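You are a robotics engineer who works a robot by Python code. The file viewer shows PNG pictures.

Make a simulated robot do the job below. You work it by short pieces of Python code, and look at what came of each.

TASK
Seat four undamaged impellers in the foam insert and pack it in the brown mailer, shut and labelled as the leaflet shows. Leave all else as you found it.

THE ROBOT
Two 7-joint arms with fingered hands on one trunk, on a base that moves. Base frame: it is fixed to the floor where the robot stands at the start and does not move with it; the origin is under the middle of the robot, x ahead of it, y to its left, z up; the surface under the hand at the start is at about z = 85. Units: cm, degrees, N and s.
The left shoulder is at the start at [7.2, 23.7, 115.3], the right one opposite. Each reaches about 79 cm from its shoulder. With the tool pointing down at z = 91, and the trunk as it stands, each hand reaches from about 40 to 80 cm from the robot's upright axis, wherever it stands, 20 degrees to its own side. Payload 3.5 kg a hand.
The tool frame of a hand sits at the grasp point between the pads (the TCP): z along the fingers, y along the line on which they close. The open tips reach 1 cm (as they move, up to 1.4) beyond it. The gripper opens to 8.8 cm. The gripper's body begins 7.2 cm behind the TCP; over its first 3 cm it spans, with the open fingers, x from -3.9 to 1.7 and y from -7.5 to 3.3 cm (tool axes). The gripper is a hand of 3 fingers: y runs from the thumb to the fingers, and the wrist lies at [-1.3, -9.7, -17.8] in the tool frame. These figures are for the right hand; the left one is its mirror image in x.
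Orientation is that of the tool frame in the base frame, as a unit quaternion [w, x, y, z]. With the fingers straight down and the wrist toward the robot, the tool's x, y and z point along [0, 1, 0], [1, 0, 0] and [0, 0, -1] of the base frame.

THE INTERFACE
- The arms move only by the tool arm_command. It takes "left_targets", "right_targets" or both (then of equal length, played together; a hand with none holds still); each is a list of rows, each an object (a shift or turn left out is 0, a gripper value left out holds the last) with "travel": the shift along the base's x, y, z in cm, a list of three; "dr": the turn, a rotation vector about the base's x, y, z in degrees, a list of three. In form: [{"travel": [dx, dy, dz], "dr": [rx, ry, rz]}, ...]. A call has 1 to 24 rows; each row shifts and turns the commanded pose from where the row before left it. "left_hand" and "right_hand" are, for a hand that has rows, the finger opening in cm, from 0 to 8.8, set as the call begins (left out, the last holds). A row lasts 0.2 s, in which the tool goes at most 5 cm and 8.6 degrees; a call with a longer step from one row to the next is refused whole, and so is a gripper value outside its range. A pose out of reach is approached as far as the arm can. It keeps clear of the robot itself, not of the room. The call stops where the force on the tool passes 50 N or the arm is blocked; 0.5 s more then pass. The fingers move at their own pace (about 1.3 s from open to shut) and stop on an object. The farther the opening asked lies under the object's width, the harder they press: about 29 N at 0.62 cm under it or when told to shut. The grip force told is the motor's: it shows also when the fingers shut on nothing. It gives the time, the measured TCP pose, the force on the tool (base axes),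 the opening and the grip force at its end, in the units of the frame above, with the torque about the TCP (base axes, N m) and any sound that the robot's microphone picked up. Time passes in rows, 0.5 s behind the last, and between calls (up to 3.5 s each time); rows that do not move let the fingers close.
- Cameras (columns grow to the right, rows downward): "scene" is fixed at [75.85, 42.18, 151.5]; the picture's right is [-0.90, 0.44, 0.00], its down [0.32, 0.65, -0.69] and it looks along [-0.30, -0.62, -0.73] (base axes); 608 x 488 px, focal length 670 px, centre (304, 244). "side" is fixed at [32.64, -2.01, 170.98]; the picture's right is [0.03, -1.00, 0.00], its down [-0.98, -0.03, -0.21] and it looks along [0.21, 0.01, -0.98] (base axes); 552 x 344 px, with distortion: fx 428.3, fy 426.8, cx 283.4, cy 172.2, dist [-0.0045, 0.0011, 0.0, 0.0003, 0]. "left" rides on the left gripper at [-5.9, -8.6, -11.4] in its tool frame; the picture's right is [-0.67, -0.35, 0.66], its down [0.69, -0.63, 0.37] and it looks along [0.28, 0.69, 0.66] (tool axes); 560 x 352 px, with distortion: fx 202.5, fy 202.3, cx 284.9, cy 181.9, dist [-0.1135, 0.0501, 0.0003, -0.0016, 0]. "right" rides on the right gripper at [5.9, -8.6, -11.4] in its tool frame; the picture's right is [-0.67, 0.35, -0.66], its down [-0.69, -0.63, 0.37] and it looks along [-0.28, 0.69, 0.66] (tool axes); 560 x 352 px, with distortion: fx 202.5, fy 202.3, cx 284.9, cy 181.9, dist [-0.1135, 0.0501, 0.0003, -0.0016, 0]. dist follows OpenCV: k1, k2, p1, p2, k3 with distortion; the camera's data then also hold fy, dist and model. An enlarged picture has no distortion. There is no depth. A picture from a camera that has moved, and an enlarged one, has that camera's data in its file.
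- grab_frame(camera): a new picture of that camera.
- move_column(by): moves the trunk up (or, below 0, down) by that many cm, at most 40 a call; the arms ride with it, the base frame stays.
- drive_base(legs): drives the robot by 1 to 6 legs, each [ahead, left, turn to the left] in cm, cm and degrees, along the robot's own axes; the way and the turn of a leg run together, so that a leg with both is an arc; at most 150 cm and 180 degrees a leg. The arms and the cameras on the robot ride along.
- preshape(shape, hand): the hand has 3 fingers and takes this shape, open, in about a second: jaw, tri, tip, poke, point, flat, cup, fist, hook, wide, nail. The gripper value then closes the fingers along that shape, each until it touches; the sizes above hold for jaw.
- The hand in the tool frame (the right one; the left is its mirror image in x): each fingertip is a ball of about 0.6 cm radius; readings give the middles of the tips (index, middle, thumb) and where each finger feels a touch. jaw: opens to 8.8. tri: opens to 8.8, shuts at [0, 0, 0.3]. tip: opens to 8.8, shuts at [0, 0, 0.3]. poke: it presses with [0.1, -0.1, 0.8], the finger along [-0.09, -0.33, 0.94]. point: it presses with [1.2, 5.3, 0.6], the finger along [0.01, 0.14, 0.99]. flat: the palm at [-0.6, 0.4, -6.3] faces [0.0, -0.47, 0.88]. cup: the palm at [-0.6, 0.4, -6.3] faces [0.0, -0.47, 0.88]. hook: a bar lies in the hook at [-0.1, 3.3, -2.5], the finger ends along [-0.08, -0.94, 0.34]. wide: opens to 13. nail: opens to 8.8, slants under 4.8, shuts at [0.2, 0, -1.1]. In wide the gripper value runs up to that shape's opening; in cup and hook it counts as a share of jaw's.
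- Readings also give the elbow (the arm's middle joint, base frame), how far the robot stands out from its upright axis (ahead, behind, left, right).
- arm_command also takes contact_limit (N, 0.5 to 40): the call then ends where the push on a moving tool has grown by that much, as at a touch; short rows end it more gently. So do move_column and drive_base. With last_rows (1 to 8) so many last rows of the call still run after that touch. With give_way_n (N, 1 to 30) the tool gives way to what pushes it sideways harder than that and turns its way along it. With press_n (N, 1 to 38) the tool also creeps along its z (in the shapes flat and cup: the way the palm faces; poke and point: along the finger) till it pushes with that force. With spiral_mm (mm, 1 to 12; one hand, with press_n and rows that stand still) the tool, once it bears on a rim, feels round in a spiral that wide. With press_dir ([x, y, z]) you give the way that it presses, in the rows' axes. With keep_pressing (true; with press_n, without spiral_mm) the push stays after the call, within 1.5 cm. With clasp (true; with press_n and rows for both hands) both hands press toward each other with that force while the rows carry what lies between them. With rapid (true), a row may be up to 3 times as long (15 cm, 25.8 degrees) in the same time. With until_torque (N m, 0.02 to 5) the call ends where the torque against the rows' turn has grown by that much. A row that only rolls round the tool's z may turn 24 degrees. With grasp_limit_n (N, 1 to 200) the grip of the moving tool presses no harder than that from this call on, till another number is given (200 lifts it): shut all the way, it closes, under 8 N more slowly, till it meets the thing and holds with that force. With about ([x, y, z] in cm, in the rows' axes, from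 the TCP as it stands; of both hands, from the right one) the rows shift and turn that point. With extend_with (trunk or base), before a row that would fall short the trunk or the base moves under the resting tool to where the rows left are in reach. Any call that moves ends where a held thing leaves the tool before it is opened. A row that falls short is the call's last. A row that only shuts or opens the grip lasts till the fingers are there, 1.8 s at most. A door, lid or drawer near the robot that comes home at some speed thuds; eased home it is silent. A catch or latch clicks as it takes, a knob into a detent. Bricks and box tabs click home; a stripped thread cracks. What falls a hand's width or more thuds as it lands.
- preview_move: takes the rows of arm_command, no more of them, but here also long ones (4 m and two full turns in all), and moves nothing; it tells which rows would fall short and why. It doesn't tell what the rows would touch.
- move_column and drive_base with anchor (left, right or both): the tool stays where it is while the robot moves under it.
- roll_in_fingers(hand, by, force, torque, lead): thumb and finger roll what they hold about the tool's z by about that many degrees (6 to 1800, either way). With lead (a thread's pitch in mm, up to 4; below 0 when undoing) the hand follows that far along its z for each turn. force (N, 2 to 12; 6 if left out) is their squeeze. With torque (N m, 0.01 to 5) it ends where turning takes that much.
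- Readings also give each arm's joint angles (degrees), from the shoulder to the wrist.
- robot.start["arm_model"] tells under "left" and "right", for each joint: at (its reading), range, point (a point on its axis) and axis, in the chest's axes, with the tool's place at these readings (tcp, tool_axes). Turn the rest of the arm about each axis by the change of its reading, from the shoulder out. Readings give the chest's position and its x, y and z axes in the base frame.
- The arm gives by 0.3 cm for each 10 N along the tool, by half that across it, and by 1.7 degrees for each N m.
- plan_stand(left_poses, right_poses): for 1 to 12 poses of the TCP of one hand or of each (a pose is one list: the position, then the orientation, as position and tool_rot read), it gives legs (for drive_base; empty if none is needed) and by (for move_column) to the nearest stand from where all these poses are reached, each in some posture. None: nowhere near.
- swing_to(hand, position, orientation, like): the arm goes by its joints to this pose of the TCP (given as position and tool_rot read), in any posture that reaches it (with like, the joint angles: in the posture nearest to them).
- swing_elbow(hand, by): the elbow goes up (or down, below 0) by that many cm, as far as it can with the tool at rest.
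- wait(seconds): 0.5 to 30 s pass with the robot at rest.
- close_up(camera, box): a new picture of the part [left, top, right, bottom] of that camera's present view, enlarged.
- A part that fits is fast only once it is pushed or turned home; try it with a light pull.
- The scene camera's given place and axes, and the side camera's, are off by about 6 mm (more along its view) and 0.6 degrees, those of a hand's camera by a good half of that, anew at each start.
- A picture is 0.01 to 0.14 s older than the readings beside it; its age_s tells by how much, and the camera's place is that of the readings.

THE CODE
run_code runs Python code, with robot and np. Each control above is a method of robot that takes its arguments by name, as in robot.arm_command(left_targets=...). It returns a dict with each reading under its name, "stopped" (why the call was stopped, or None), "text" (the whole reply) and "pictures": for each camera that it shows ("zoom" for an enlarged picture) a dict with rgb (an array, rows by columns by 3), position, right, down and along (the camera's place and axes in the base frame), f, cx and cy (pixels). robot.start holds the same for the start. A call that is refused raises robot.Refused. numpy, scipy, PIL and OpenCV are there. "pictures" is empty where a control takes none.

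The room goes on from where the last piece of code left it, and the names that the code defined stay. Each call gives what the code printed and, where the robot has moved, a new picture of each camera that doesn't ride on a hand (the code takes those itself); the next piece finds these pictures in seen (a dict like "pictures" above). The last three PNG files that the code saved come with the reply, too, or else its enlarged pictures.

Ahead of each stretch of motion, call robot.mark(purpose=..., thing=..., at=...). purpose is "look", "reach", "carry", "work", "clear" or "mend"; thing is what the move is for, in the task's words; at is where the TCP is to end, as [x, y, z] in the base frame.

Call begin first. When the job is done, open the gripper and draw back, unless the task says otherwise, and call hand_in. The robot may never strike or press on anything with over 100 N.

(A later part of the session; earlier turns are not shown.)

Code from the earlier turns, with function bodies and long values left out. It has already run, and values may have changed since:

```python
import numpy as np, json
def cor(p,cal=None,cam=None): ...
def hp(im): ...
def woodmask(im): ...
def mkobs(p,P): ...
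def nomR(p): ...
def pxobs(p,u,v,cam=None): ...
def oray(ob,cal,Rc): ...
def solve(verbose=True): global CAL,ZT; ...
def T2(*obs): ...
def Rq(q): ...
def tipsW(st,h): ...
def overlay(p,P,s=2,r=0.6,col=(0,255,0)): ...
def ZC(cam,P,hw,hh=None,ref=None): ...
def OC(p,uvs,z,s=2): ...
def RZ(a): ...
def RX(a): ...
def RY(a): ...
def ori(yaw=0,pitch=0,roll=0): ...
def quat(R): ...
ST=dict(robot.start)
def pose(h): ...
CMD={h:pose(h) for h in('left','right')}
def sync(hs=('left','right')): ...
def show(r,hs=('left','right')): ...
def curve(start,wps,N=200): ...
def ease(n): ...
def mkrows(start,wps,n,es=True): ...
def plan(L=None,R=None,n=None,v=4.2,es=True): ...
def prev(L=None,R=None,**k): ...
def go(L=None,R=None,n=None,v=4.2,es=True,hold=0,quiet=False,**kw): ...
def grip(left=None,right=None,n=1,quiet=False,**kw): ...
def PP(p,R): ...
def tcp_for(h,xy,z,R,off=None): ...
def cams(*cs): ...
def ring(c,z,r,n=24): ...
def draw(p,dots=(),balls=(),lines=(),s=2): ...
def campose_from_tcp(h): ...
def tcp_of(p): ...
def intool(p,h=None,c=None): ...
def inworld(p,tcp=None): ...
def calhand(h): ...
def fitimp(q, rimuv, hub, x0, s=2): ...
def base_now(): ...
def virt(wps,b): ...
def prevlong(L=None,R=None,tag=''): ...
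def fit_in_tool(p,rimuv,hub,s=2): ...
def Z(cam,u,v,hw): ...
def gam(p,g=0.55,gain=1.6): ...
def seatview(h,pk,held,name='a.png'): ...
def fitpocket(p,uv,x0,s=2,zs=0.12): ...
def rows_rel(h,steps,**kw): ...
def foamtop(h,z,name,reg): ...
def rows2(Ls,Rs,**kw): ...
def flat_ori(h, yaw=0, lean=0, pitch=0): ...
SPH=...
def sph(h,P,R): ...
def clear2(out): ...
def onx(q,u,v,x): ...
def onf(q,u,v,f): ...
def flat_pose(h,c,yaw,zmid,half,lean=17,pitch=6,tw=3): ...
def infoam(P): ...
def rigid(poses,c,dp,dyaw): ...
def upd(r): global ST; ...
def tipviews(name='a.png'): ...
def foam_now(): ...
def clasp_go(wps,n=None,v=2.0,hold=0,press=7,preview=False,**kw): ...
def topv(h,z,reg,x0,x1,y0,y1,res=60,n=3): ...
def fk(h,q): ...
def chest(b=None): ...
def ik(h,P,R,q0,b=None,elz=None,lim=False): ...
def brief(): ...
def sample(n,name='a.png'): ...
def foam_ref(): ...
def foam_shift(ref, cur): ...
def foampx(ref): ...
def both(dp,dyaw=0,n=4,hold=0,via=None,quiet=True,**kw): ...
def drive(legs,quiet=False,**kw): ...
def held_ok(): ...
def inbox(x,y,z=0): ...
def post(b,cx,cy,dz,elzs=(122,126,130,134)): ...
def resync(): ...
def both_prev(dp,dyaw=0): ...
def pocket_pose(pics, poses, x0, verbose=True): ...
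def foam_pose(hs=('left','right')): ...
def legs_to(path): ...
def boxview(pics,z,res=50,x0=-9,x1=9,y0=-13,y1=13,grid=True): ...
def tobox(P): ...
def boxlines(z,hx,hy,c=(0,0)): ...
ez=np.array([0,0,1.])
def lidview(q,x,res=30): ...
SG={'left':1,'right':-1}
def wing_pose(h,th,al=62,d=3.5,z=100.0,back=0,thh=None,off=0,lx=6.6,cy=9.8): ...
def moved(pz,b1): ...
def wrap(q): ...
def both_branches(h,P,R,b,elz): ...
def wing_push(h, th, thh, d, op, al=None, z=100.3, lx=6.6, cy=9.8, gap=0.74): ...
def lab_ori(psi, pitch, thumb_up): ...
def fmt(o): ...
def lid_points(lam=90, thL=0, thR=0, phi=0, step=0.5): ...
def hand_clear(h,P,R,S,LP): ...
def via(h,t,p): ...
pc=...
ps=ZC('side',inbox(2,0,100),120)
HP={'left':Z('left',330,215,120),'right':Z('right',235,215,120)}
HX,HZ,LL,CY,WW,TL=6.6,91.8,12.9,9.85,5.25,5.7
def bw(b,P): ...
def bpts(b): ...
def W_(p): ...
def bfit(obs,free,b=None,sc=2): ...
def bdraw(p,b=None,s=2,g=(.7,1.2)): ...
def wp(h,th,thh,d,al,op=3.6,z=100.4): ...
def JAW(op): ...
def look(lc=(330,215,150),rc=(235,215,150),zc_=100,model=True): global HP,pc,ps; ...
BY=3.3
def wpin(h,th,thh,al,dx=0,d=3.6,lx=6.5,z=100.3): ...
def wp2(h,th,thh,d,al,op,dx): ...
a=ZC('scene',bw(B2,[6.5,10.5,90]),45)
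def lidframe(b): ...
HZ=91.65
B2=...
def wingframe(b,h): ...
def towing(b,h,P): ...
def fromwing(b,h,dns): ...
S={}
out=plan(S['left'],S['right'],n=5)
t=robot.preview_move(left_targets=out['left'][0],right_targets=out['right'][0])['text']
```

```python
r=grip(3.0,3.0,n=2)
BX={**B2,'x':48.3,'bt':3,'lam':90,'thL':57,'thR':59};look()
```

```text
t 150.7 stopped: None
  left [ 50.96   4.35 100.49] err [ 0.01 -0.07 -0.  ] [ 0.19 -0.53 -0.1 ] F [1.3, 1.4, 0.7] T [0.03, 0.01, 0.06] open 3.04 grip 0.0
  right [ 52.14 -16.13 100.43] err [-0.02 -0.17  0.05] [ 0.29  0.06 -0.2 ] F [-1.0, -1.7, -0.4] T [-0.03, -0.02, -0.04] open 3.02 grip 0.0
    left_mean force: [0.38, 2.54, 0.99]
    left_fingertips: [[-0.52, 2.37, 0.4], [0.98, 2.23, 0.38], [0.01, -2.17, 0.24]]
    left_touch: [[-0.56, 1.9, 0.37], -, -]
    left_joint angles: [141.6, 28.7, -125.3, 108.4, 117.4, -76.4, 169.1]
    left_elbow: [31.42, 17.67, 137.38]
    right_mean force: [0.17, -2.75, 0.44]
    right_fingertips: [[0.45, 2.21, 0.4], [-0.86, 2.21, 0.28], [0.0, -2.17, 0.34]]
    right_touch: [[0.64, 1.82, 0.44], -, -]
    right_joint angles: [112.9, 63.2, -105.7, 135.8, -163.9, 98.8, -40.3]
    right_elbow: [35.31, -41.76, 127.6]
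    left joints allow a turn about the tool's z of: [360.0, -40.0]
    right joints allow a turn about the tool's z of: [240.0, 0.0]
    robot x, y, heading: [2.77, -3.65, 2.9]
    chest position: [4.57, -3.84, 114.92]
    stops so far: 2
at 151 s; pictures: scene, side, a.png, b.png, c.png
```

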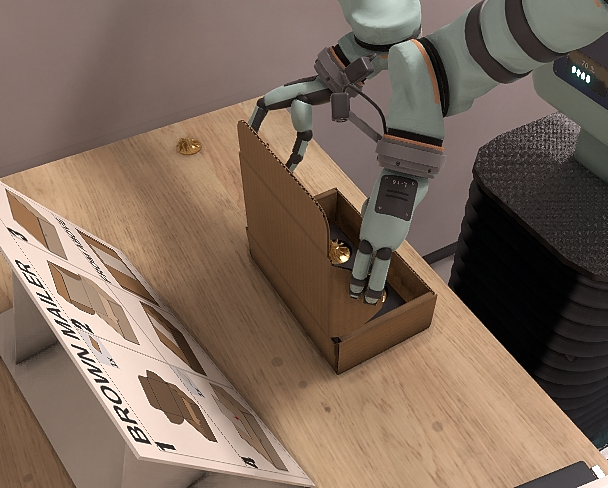

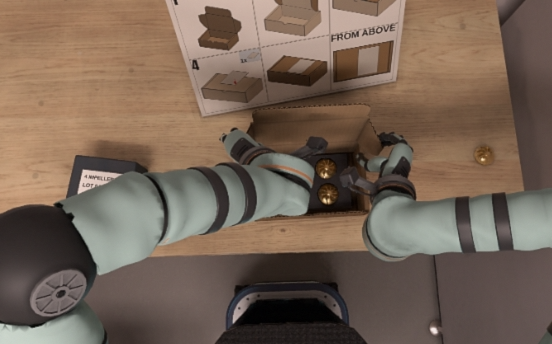

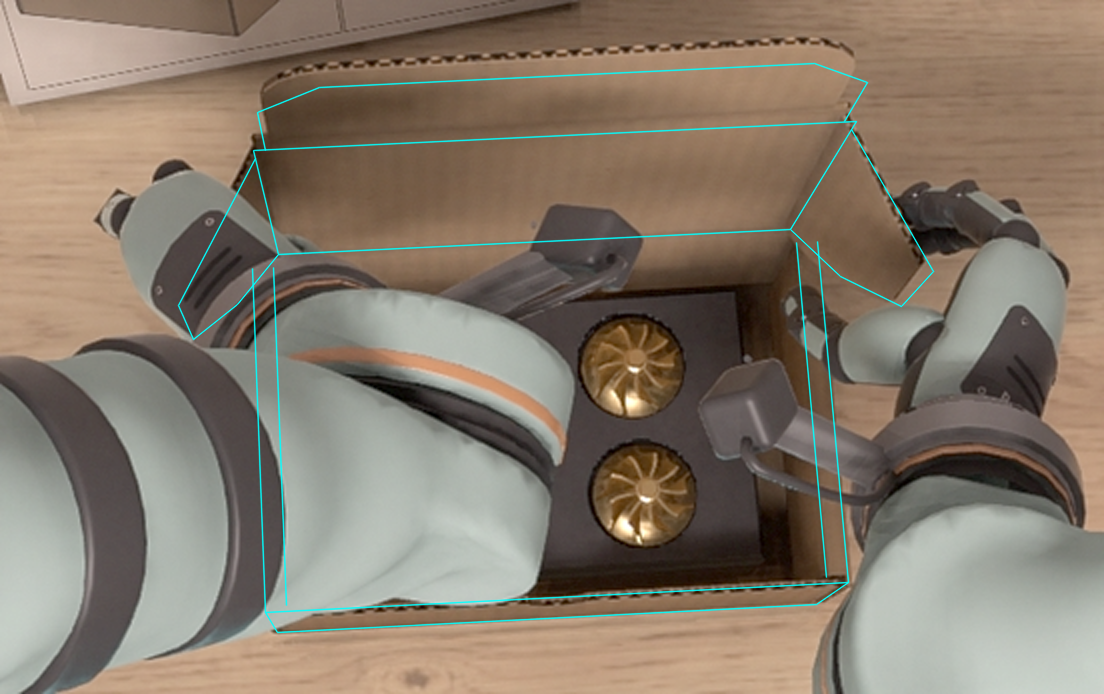

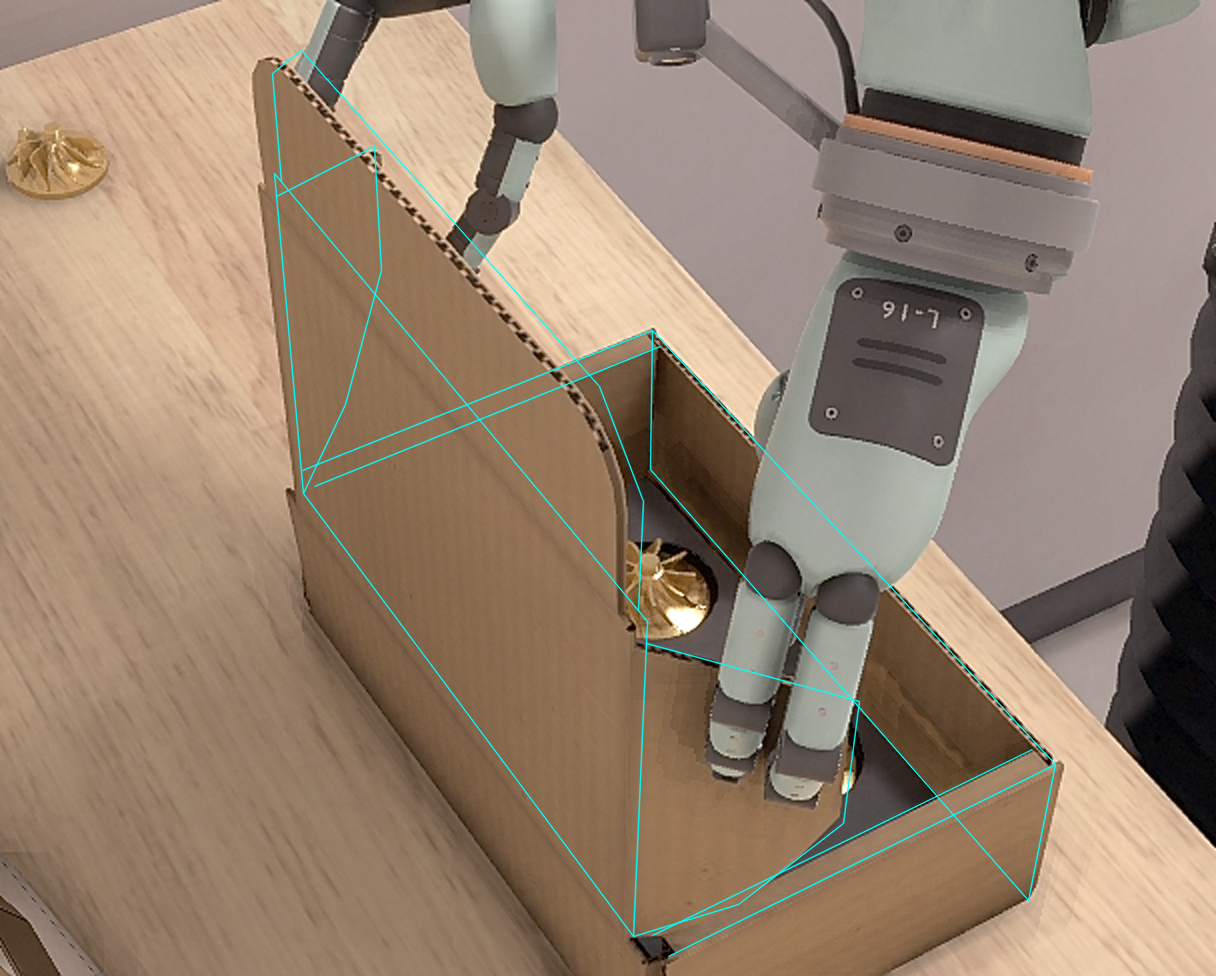

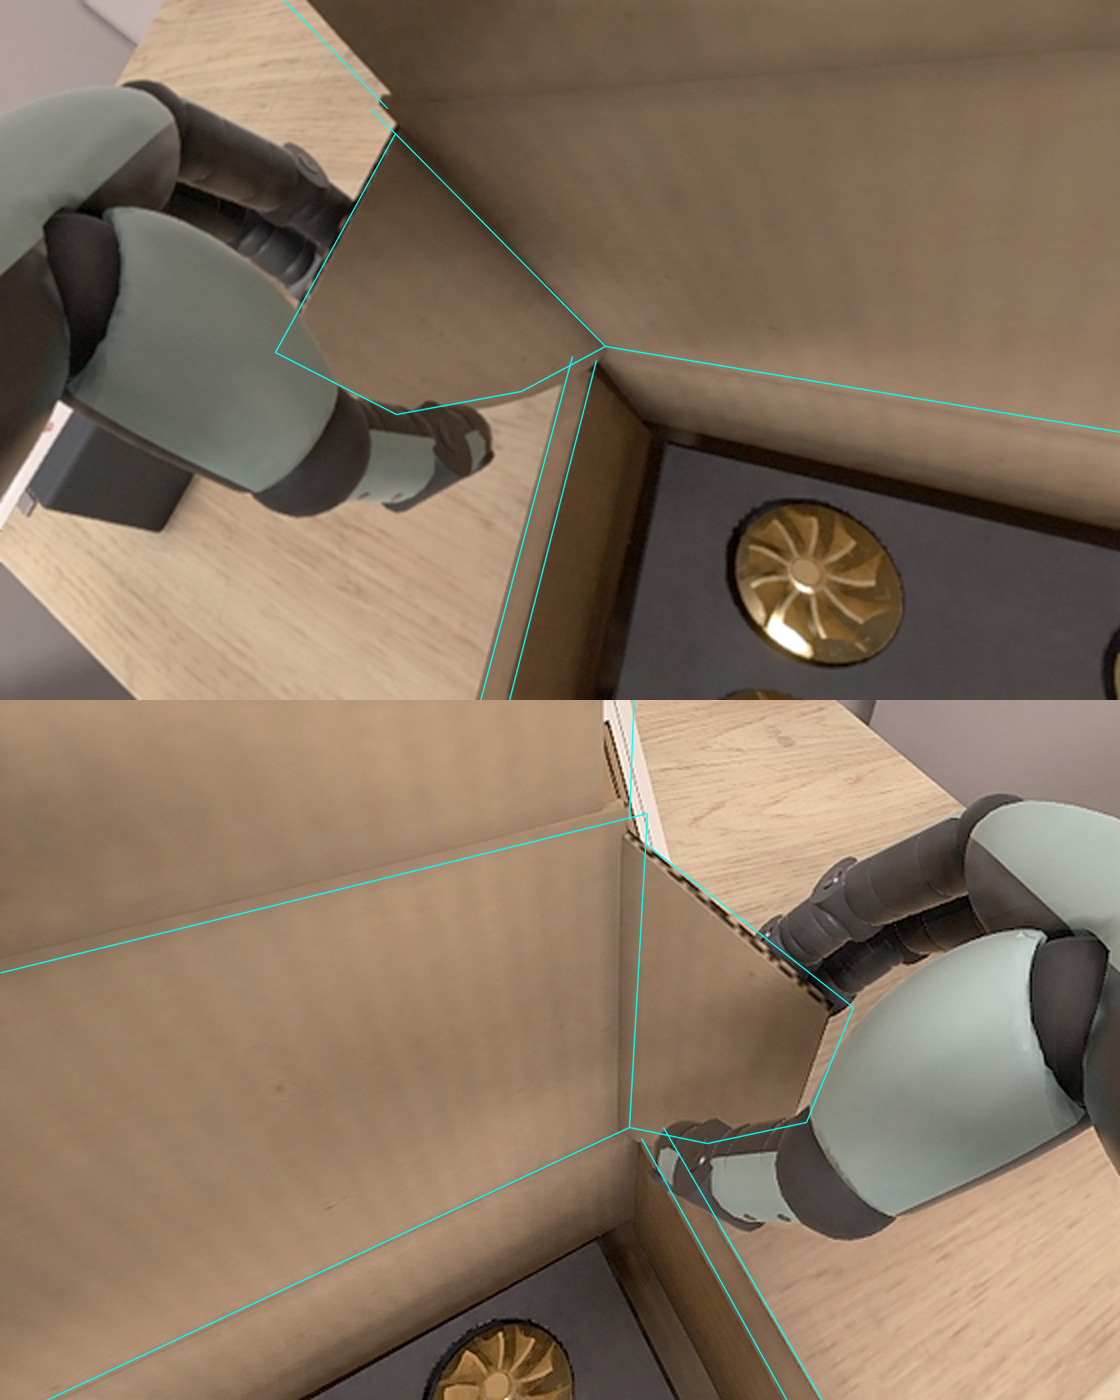

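```python
BX=bfit([(ps,dict(FbL=(276,631),lidL=(253,136),lidR=(848,116),tipR=(922,260),lowR=(892,301))),(pc,dict(FL=(1057,764),FR=(653,331),FbL=(1032,897),lidL=(628,622),lidR=(260,186),hingeL=(634,937))),(HP['left'],dict(rootL=(398,127),lidL=(383,98))),(HP['right'],dict(lidR=(622,103),rootR=(627,134),tipR=(830,314)))],['x','y','yaw','lam','thR','bt'],BX)
for h in CMD: print(h,[np.round(towing(BX,h,t),2) for t in tipsW(ST,h)])
def push_pose(b,h,th,thh,d,al,s=8.6,n=0.58,op=3.0):
    bb={**b,'th'+h[0].upper():th};sg=SG[h]
    R=RZ(b['yaw']-BY)*wing_pose(h,thh,al)[1];tip=np.array([-sg*0.5,op/2+0.7,0.35])
    return fromwing(bb,h,[d,n,s])-R.apply(tip),R
bq={**BX,'lam':91}
S={'left':[push_pose(bq,'left',48,44,3.3,10),push_pose(bq,'left',47,40,4.2,12)],'right':[push_pose(bq,'right',50,48,3.6,35),push_pose(bq,'right',49,45,4.2,35)]}
for h in CMD: print(h,[np.round(w[0]-CMD[h][0],2) for w in S[h]])
S3={'left':[push_pose(bq,'left',*a) for a in((65,37,4.1,13),(85,32,3.9,16),(105,27,3.75,21),(126,21,3.6,27))],'right':[push_pose(bq,'right',*a) for a in((65,43,4.1,35),(85,39,3.9,35),(105,35,3.75,35),(126,30,3.6,35))]}
A={h:S[h]+S3[h] for h in CMD};prevlong(A['left'],A['right'],'')
print([round(float((np.linalg.norm(sph('left',*a)[0][:,None]-sph('right',*b)[0][None],axis=2)-SPH[:,3][:,None]-SPH[:,3][None]).min()),1) for a,b in zip(A['left'],A['right'])])
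```

```text
{'x': 48.27, 'y': -6.12, 'yaw': 4.71, 'lam': 91.41, 'thL': 57, 'thR': 63.13, 'phi': 0, 'bt': 4.25} [0.11 0.15 0.32 0.11 0.07 0.02 0.03 0.07 0.26 0.14 0.07 0.19 0.19 0.21 0.1  0.25]
left [array([2.42, 0.53, 8.52]), array([3.91, 0.61, 8.29]), array([ 3.64, -3.88,  8.48])]
right [array([3.04, 0.55, 8.66]), array([4.15, 0.75, 7.98]), array([ 4.16, -3.7 ,  8.4 ])]
left [array([-0.43,  1.04,  0.03]), array([-1.18,  1.77,  0.03])]
right [array([-0.05, -1.26, -0.11]), array([-0.47, -1.83, -0.1 ])]
 left hand would fall short: row 5 (row 5: joint 7 at its end (1 is at the shoulder); short by 1.0 cm and 7.0 degrees; another posture of the arm reaches the last pose; with extend_with the robot looks for a place from which the rows are in reach)
[4.5, 6.5, 5.2, 4.3, 4.0, 4.6]
at 151 s; pictures: scene, side
```

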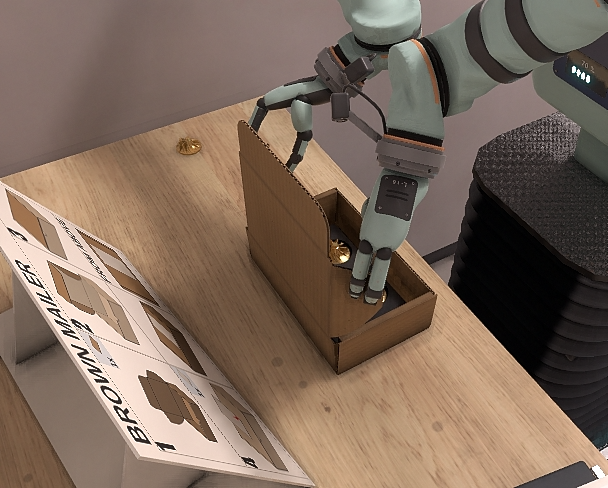

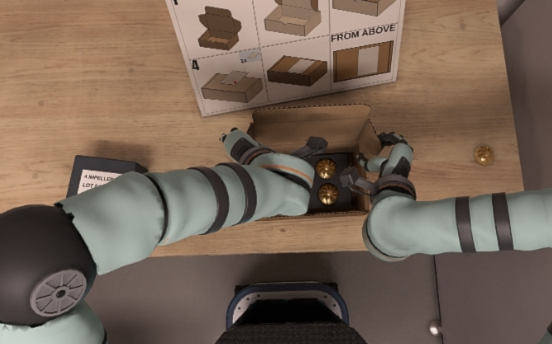

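```python
S={'left':[push_pose(bq,'left',47,44,3.2,9),push_pose(bq,'left',46,39,4.2,9)],'right':[push_pose(bq,'right',50,48,3.6,35),push_pose(bq,'right',49,45,4.2,35)]}
r=go(S['left'],S['right'],n=3,hold=2)
BX.update(thL=47,thR=50);look()
```

```text
t 152.4 stopped: None
  left [ 49.91   6.15 100.67] err [ 0.1  -0.13  0.13] [ 0.15 -0.17  0.12] F [0.1, 0.0, 0.1] T [0.0, 0.01, 0.0] open 2.98 grip 0.1
  right [ 51.6  -17.91 100.23] err [-0.09 -0.11 -0.05] [0.26 0.37 0.12] F [0.6, 0.0, 0.2] T [0.0, 0.03, 0.0] open 3.02 grip 0.1
    left_mean force: [-0.12, 0.18, -0.33]
    left_fingertips: [[-0.48, 2.0, 0.24], [0.96, 2.12, 0.46], [0.01, -2.17, 0.24]]
    left_touch: [[-0.59, 1.47, 0.34], -, -]
    left_joint angles: [141.0, 35.6, -125.6, 117.3, 105.0, -72.0, 166.7]
    left_elbow: [31.05, 21.33, 138.14]
    right_mean force: [0.27, -0.2, 0.12]
    right_fingertips: [[0.55, 1.99, 0.31], [-0.92, 2.05, 0.28], [0.01, -2.17, 0.3]]
    right_touch: [[0.47, 1.46, 0.4], -, -]
    right_joint angles: [117.9, 70.0, -115.4, 138.6, -164.0, 82.9, -38.9]
    right_elbow: [32.79, -44.44, 129.04]
    left joints allow a turn about the tool's z of: [360.0, -50.0]
    right joints allow a turn about the tool's z of: [360.0, 0.0]
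    robot x, y, heading: [2.77, -3.65, 2.9]
    chest position: [4.57, -3.75, 115.31]
    stops so far: 2
at 152 s; pictures: scene, side, a.png, b.png, c.png
```

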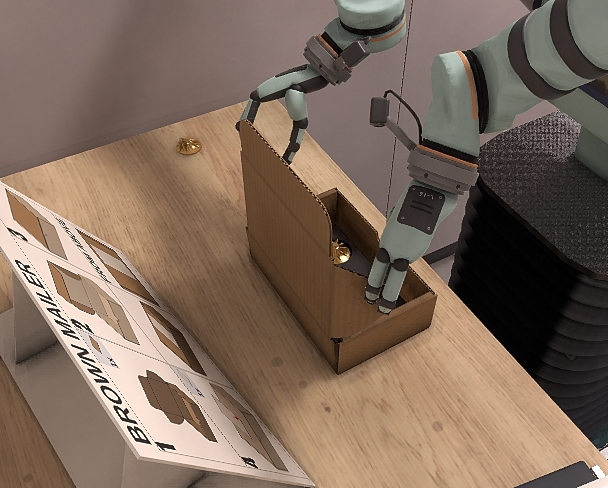

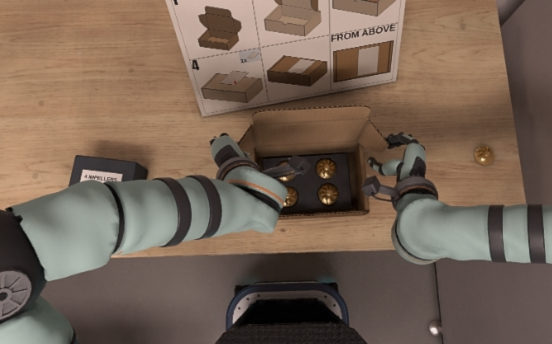

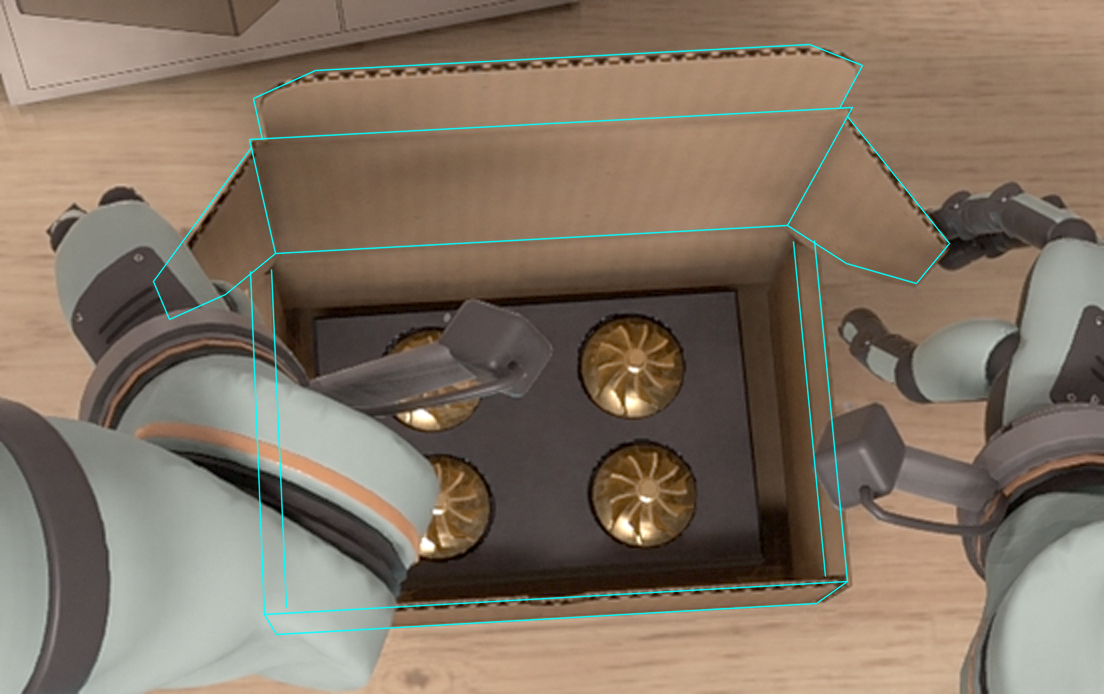

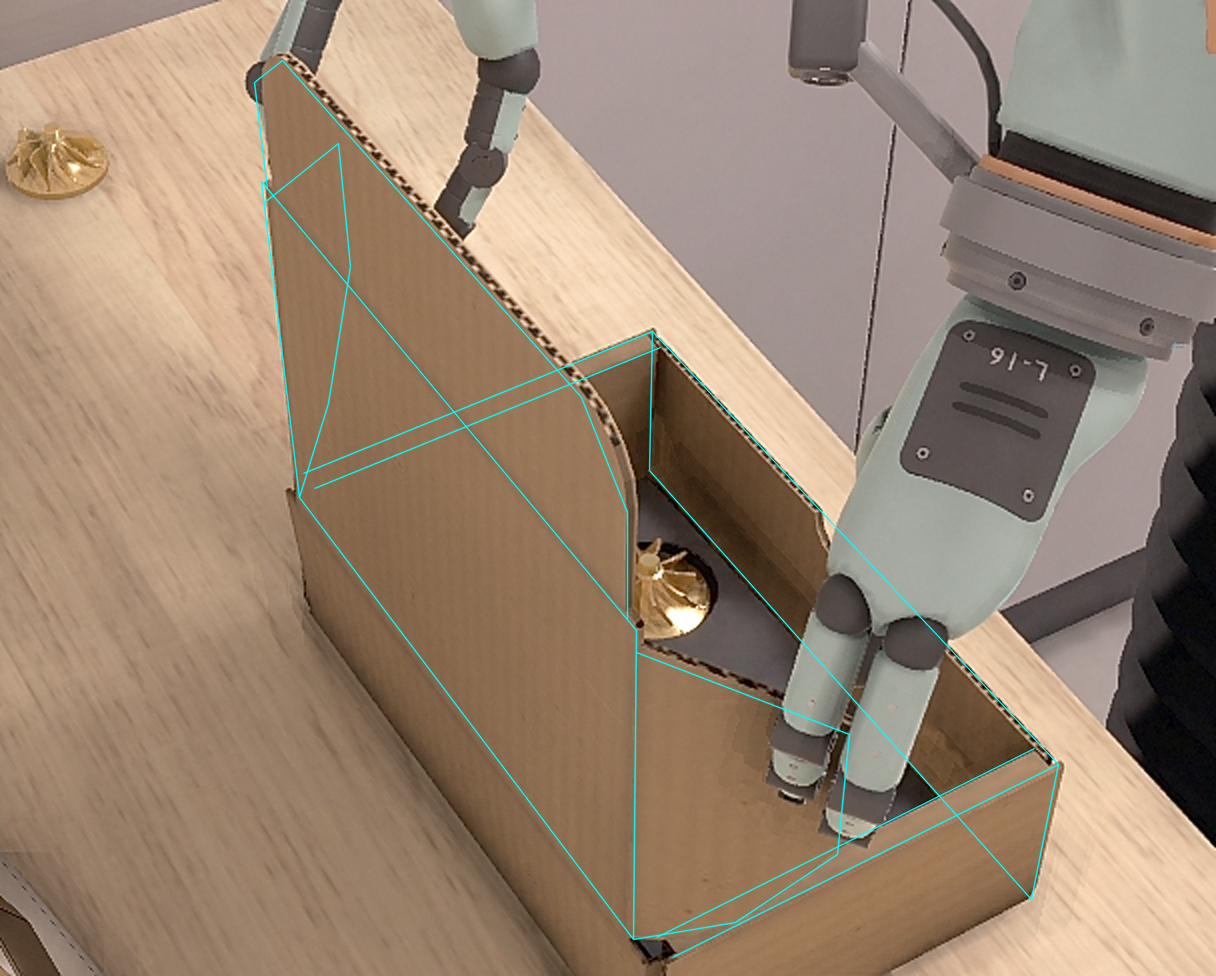

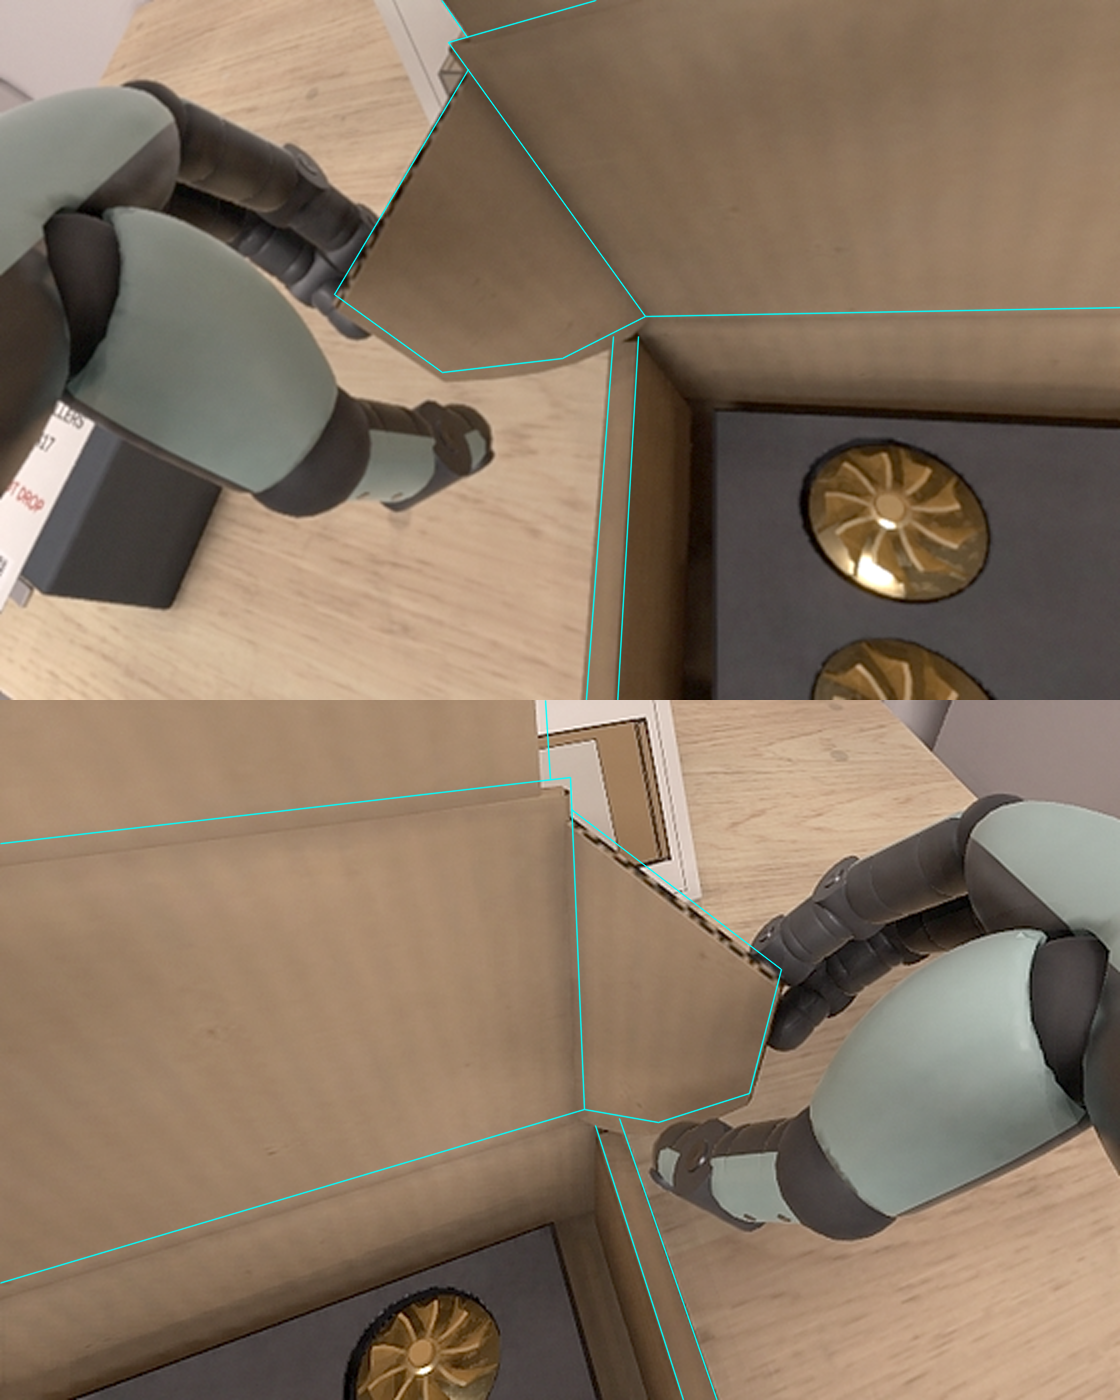

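```python
bq={**BX,'lam':90.7}
S3={'left':[push_pose(bq,'left',*a) for a in((65,35,4.1,10),(85,29,3.9,12),(105,22,3.7,15),(128,16,3.55,19))],'right':[push_pose(bq,'right',*a) for a in((65,43,4.1,35),(85,39,3.9,35),(105,35,3.7,35),(128,29,3.55,35))]}
out=plan(S3['left'],S3['right'],n=10);t=robot.preview_move(left_targets=out['left'][0],right_targets=out['right'][0])['text'];print(t[:250],clear2(out))
if t.startswith('every row') and clear2(out).min()>1:
    r=go(S3['left'],S3['right'],n=10,hold=2,contact_limit=14)
    BX.update(thL=128,thR=128,lam=91);look()
```

```text
every row is in reach
left fingertips at the last pose, as now bent (base frame): [[51.5, 2.2, 100.3], [51.1, 3.5, 99.8], [47.4, 1.1, 100.2]]
right fingertips at the last pose, as now bent (base frame): [[52.8, -14.0, 100.3], [52.4, -15.0, 99.4], [48 [6.2 5.9 5.1 4.5 4.  3.7 3.5 3.5 3.6 3.8 3.8]
t 155.7 stopped: None
  left [ 49.21   1.95 100.43] err [-0.14 -0.13 -0.01] [-0.03 -0.11  0.38] F [-0.7, 1.2, 1.0] T [-0.03, -0.03, 0.03] open 2.87 grip 0.1
  right [ 50.63 -13.67 100.16] err [-0.07 -0.14 -0.11] [-0.02  0.23 -0.03] F [0.0, -1.8, 0.7] T [-0.02, 0.04, 0.0] open 2.98 grip 0.0
    left_mean force: [-0.36, 1.53, 0.36]
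    left_fingertips: [[-0.64, 1.94, 0.36], [0.96, 2.12, 0.46], [0.01, -2.17, 0.24]]
    left_touch: [[-0.87, 2.23, 0.93], -, -]
    left_joint angles: [135.1, 44.2, -120.3, 125.4, 77.0, -62.1, 163.1]
    left_elbow: [31.81, 26.25, 135.99]
    right_mean force: [-0.23, -1.75, 0.29]
    right_fingertips: [[0.45, 2.09, 0.32], [-0.92, 2.05, 0.28], [0.01, -2.17, 0.3]]
    right_touch: [[0.81, 2.11, 0.93], -, -]
    right_joint angles: [120.2, 68.7, -117.3, 138.0, -163.3, 68.1, -40.9]
    right_elbow: [32.92, -43.68, 129.91]
    left joints allow a turn about the tool's z of: [360.0, -70.0]
    right joints allow a turn about the tool's z of: [360.0, 0.0]
    robot x, y, heading: [2.77, -3.64, 2.9]
    chest position: [4.47, -3.7, 114.92]
    stops so far: 2
at 156 s; pictures: scene, side, a.png, b.png, c.png
```

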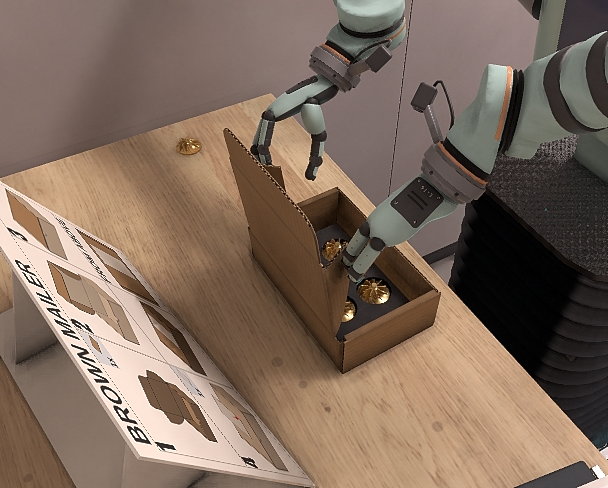

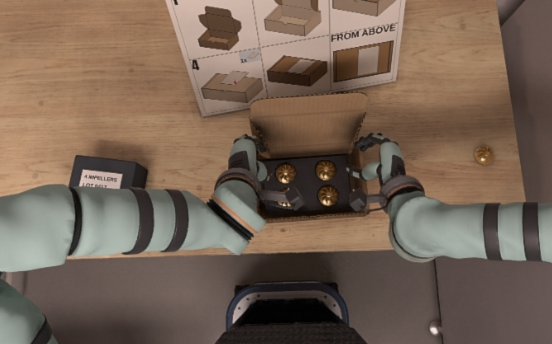

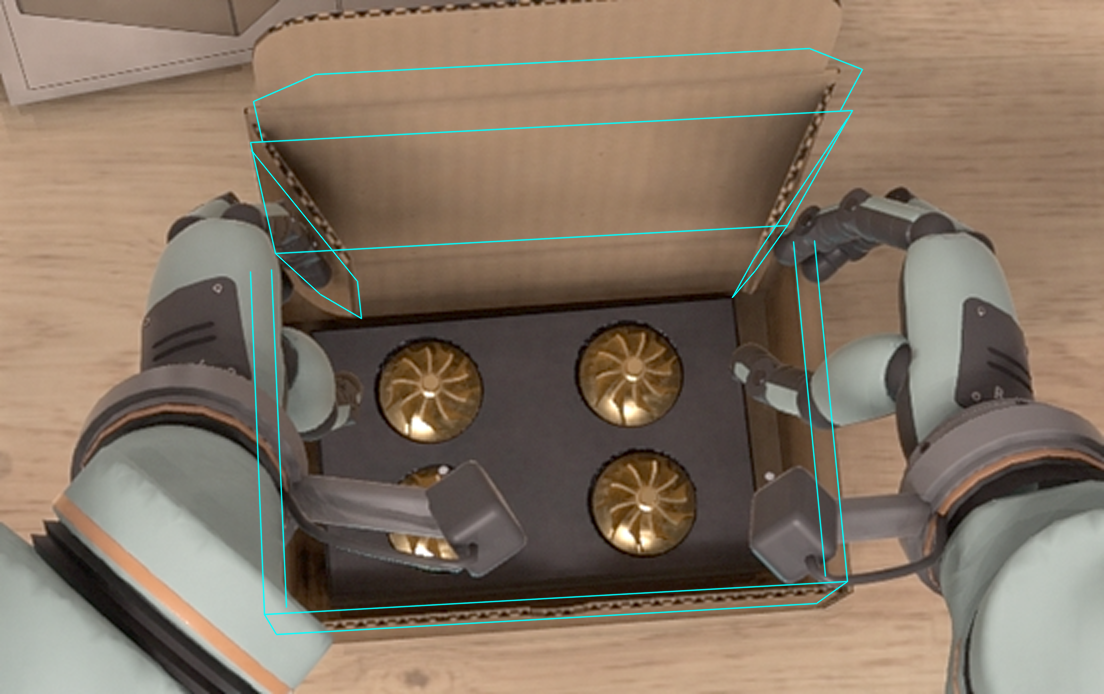

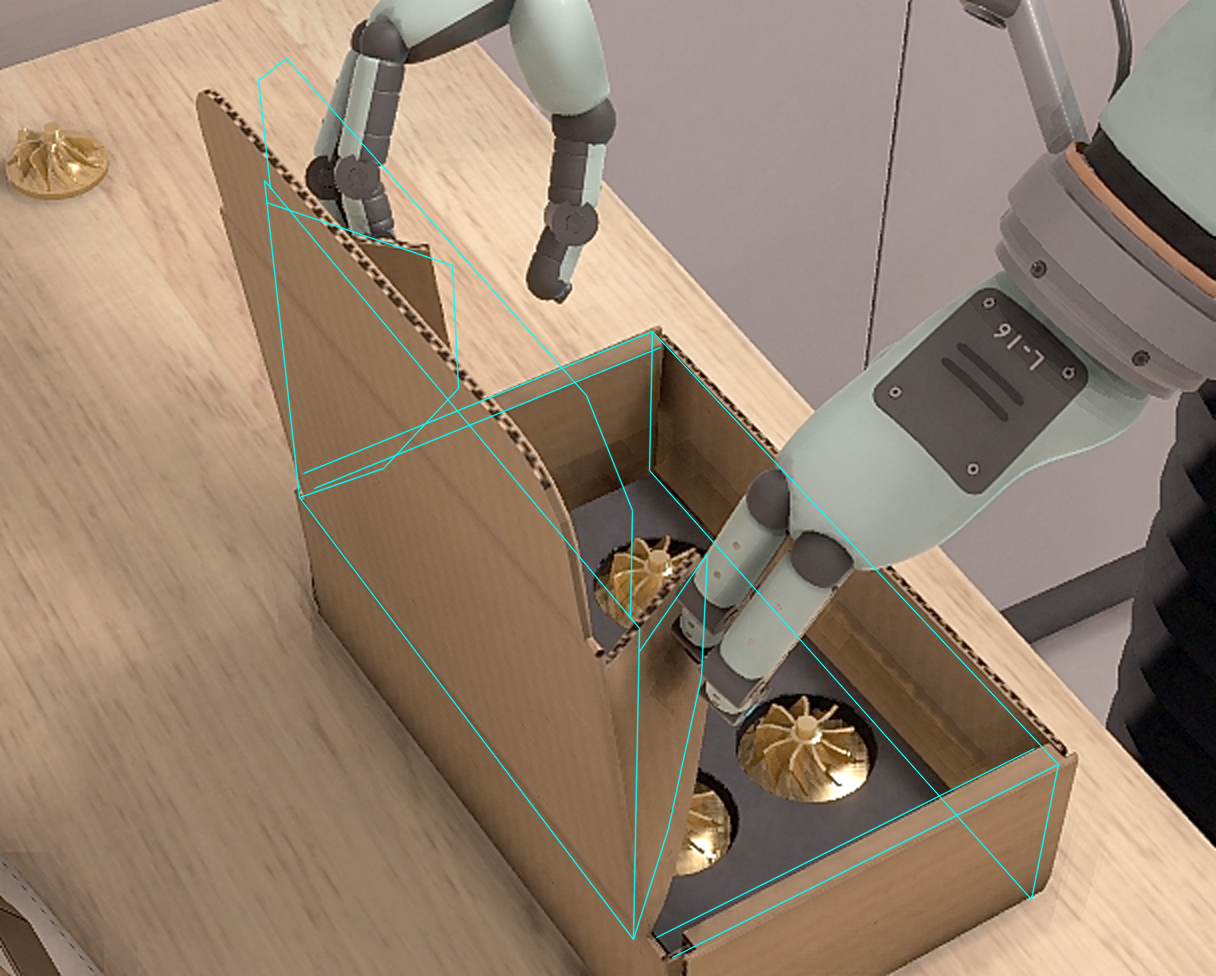

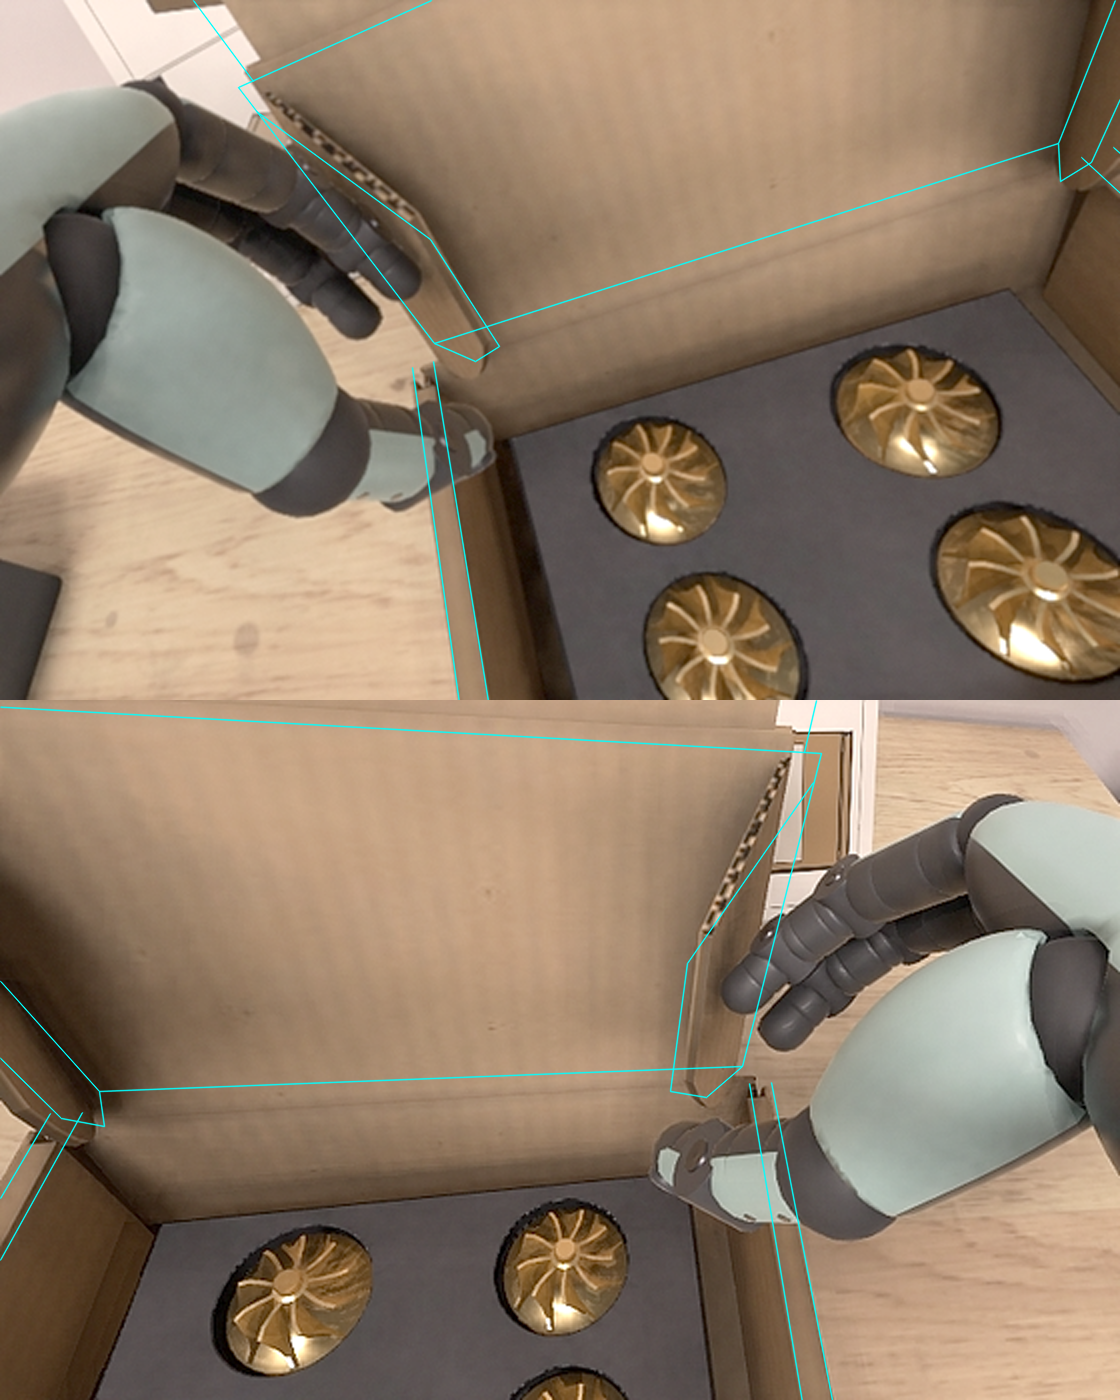

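```python
BX=bfit([(ps,dict(FR=(851,588),lidL=(246,108),lidR=(838,68),tipL=(346,255),tipR=(770,234))),(pc,dict(FL=(1070,755),FR=(657,329),FbL=(1046,890),lidL=(598,652),lidR=(222,208),tipL=(696,552),tipR=(428,244),BL=(688,953))),(HP['left'],dict(rootL=(266,93),lidL=(246,70),tipL=(418,215),lowL=(493,352))),(HP['right'],dict(lidR=(792,28),rootR=(787,58),tipR=(704,234),lowR=(688,385)))],['x','y','yaw','lam','thL','thR','bt'],{**BX,'lam':98,'thL':120,'thR':120})
for h in CMD: print(h,[np.round(towing(BX,h,t),2) for t in tipsW(ST,h)])
```

```text
{'x': 47.89, 'y': -6.14, 'yaw': 5.52, 'lam': 102.55, 'thL': 125.53, 'thR': 121.34, 'phi': 0, 'bt': -3.86} [0.05 0.13 0.17 0.13 0.11 0.02 0.06 0.09 0.18 0.03 0.08 0.09 0.08 0.2  0.1  0.36 0.24 0.23 0.25 0.31 0.09]
left [array([4.35, 0.53, 8.02]), array([3.56, 1.77, 7.37]), array([7.89, 2.47, 7.02])]
right [array([4.11, 0.71, 7.86]), array([3.97, 1.76, 6.99]), array([8.24, 1.12, 6.8 ])]
at 156 s; pictures: none, as the robot has not moved
```

```python
BC=np.array([BX['x'],BX['y']]);BY=BX['yaw'];ex=RZ(BY).apply([1,0,0]);ey=RZ(BY).apply([0,1,0])
S={h:[(CMD[h][0]+SG[h]*4.2*ey+0.8*ez-0.3*ex,CMD[h][1])] for h in CMD}
robot.mark(purpose='clear',thing='side wings of the mailer lid',at=[float(x) for x in S['right'][0][0]])
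r=go(S['left'],S['right'],n=4,hold=1,quiet=True);print(r['stopped'],[ST.get(h+'_touch') for h in CMD])
BX.update(thL=89,thR=85,lam=92,bt=0);look()
```

```text
None [None, None]
at 157 s; pictures: scene, side, a.png, b.png, c.png
```

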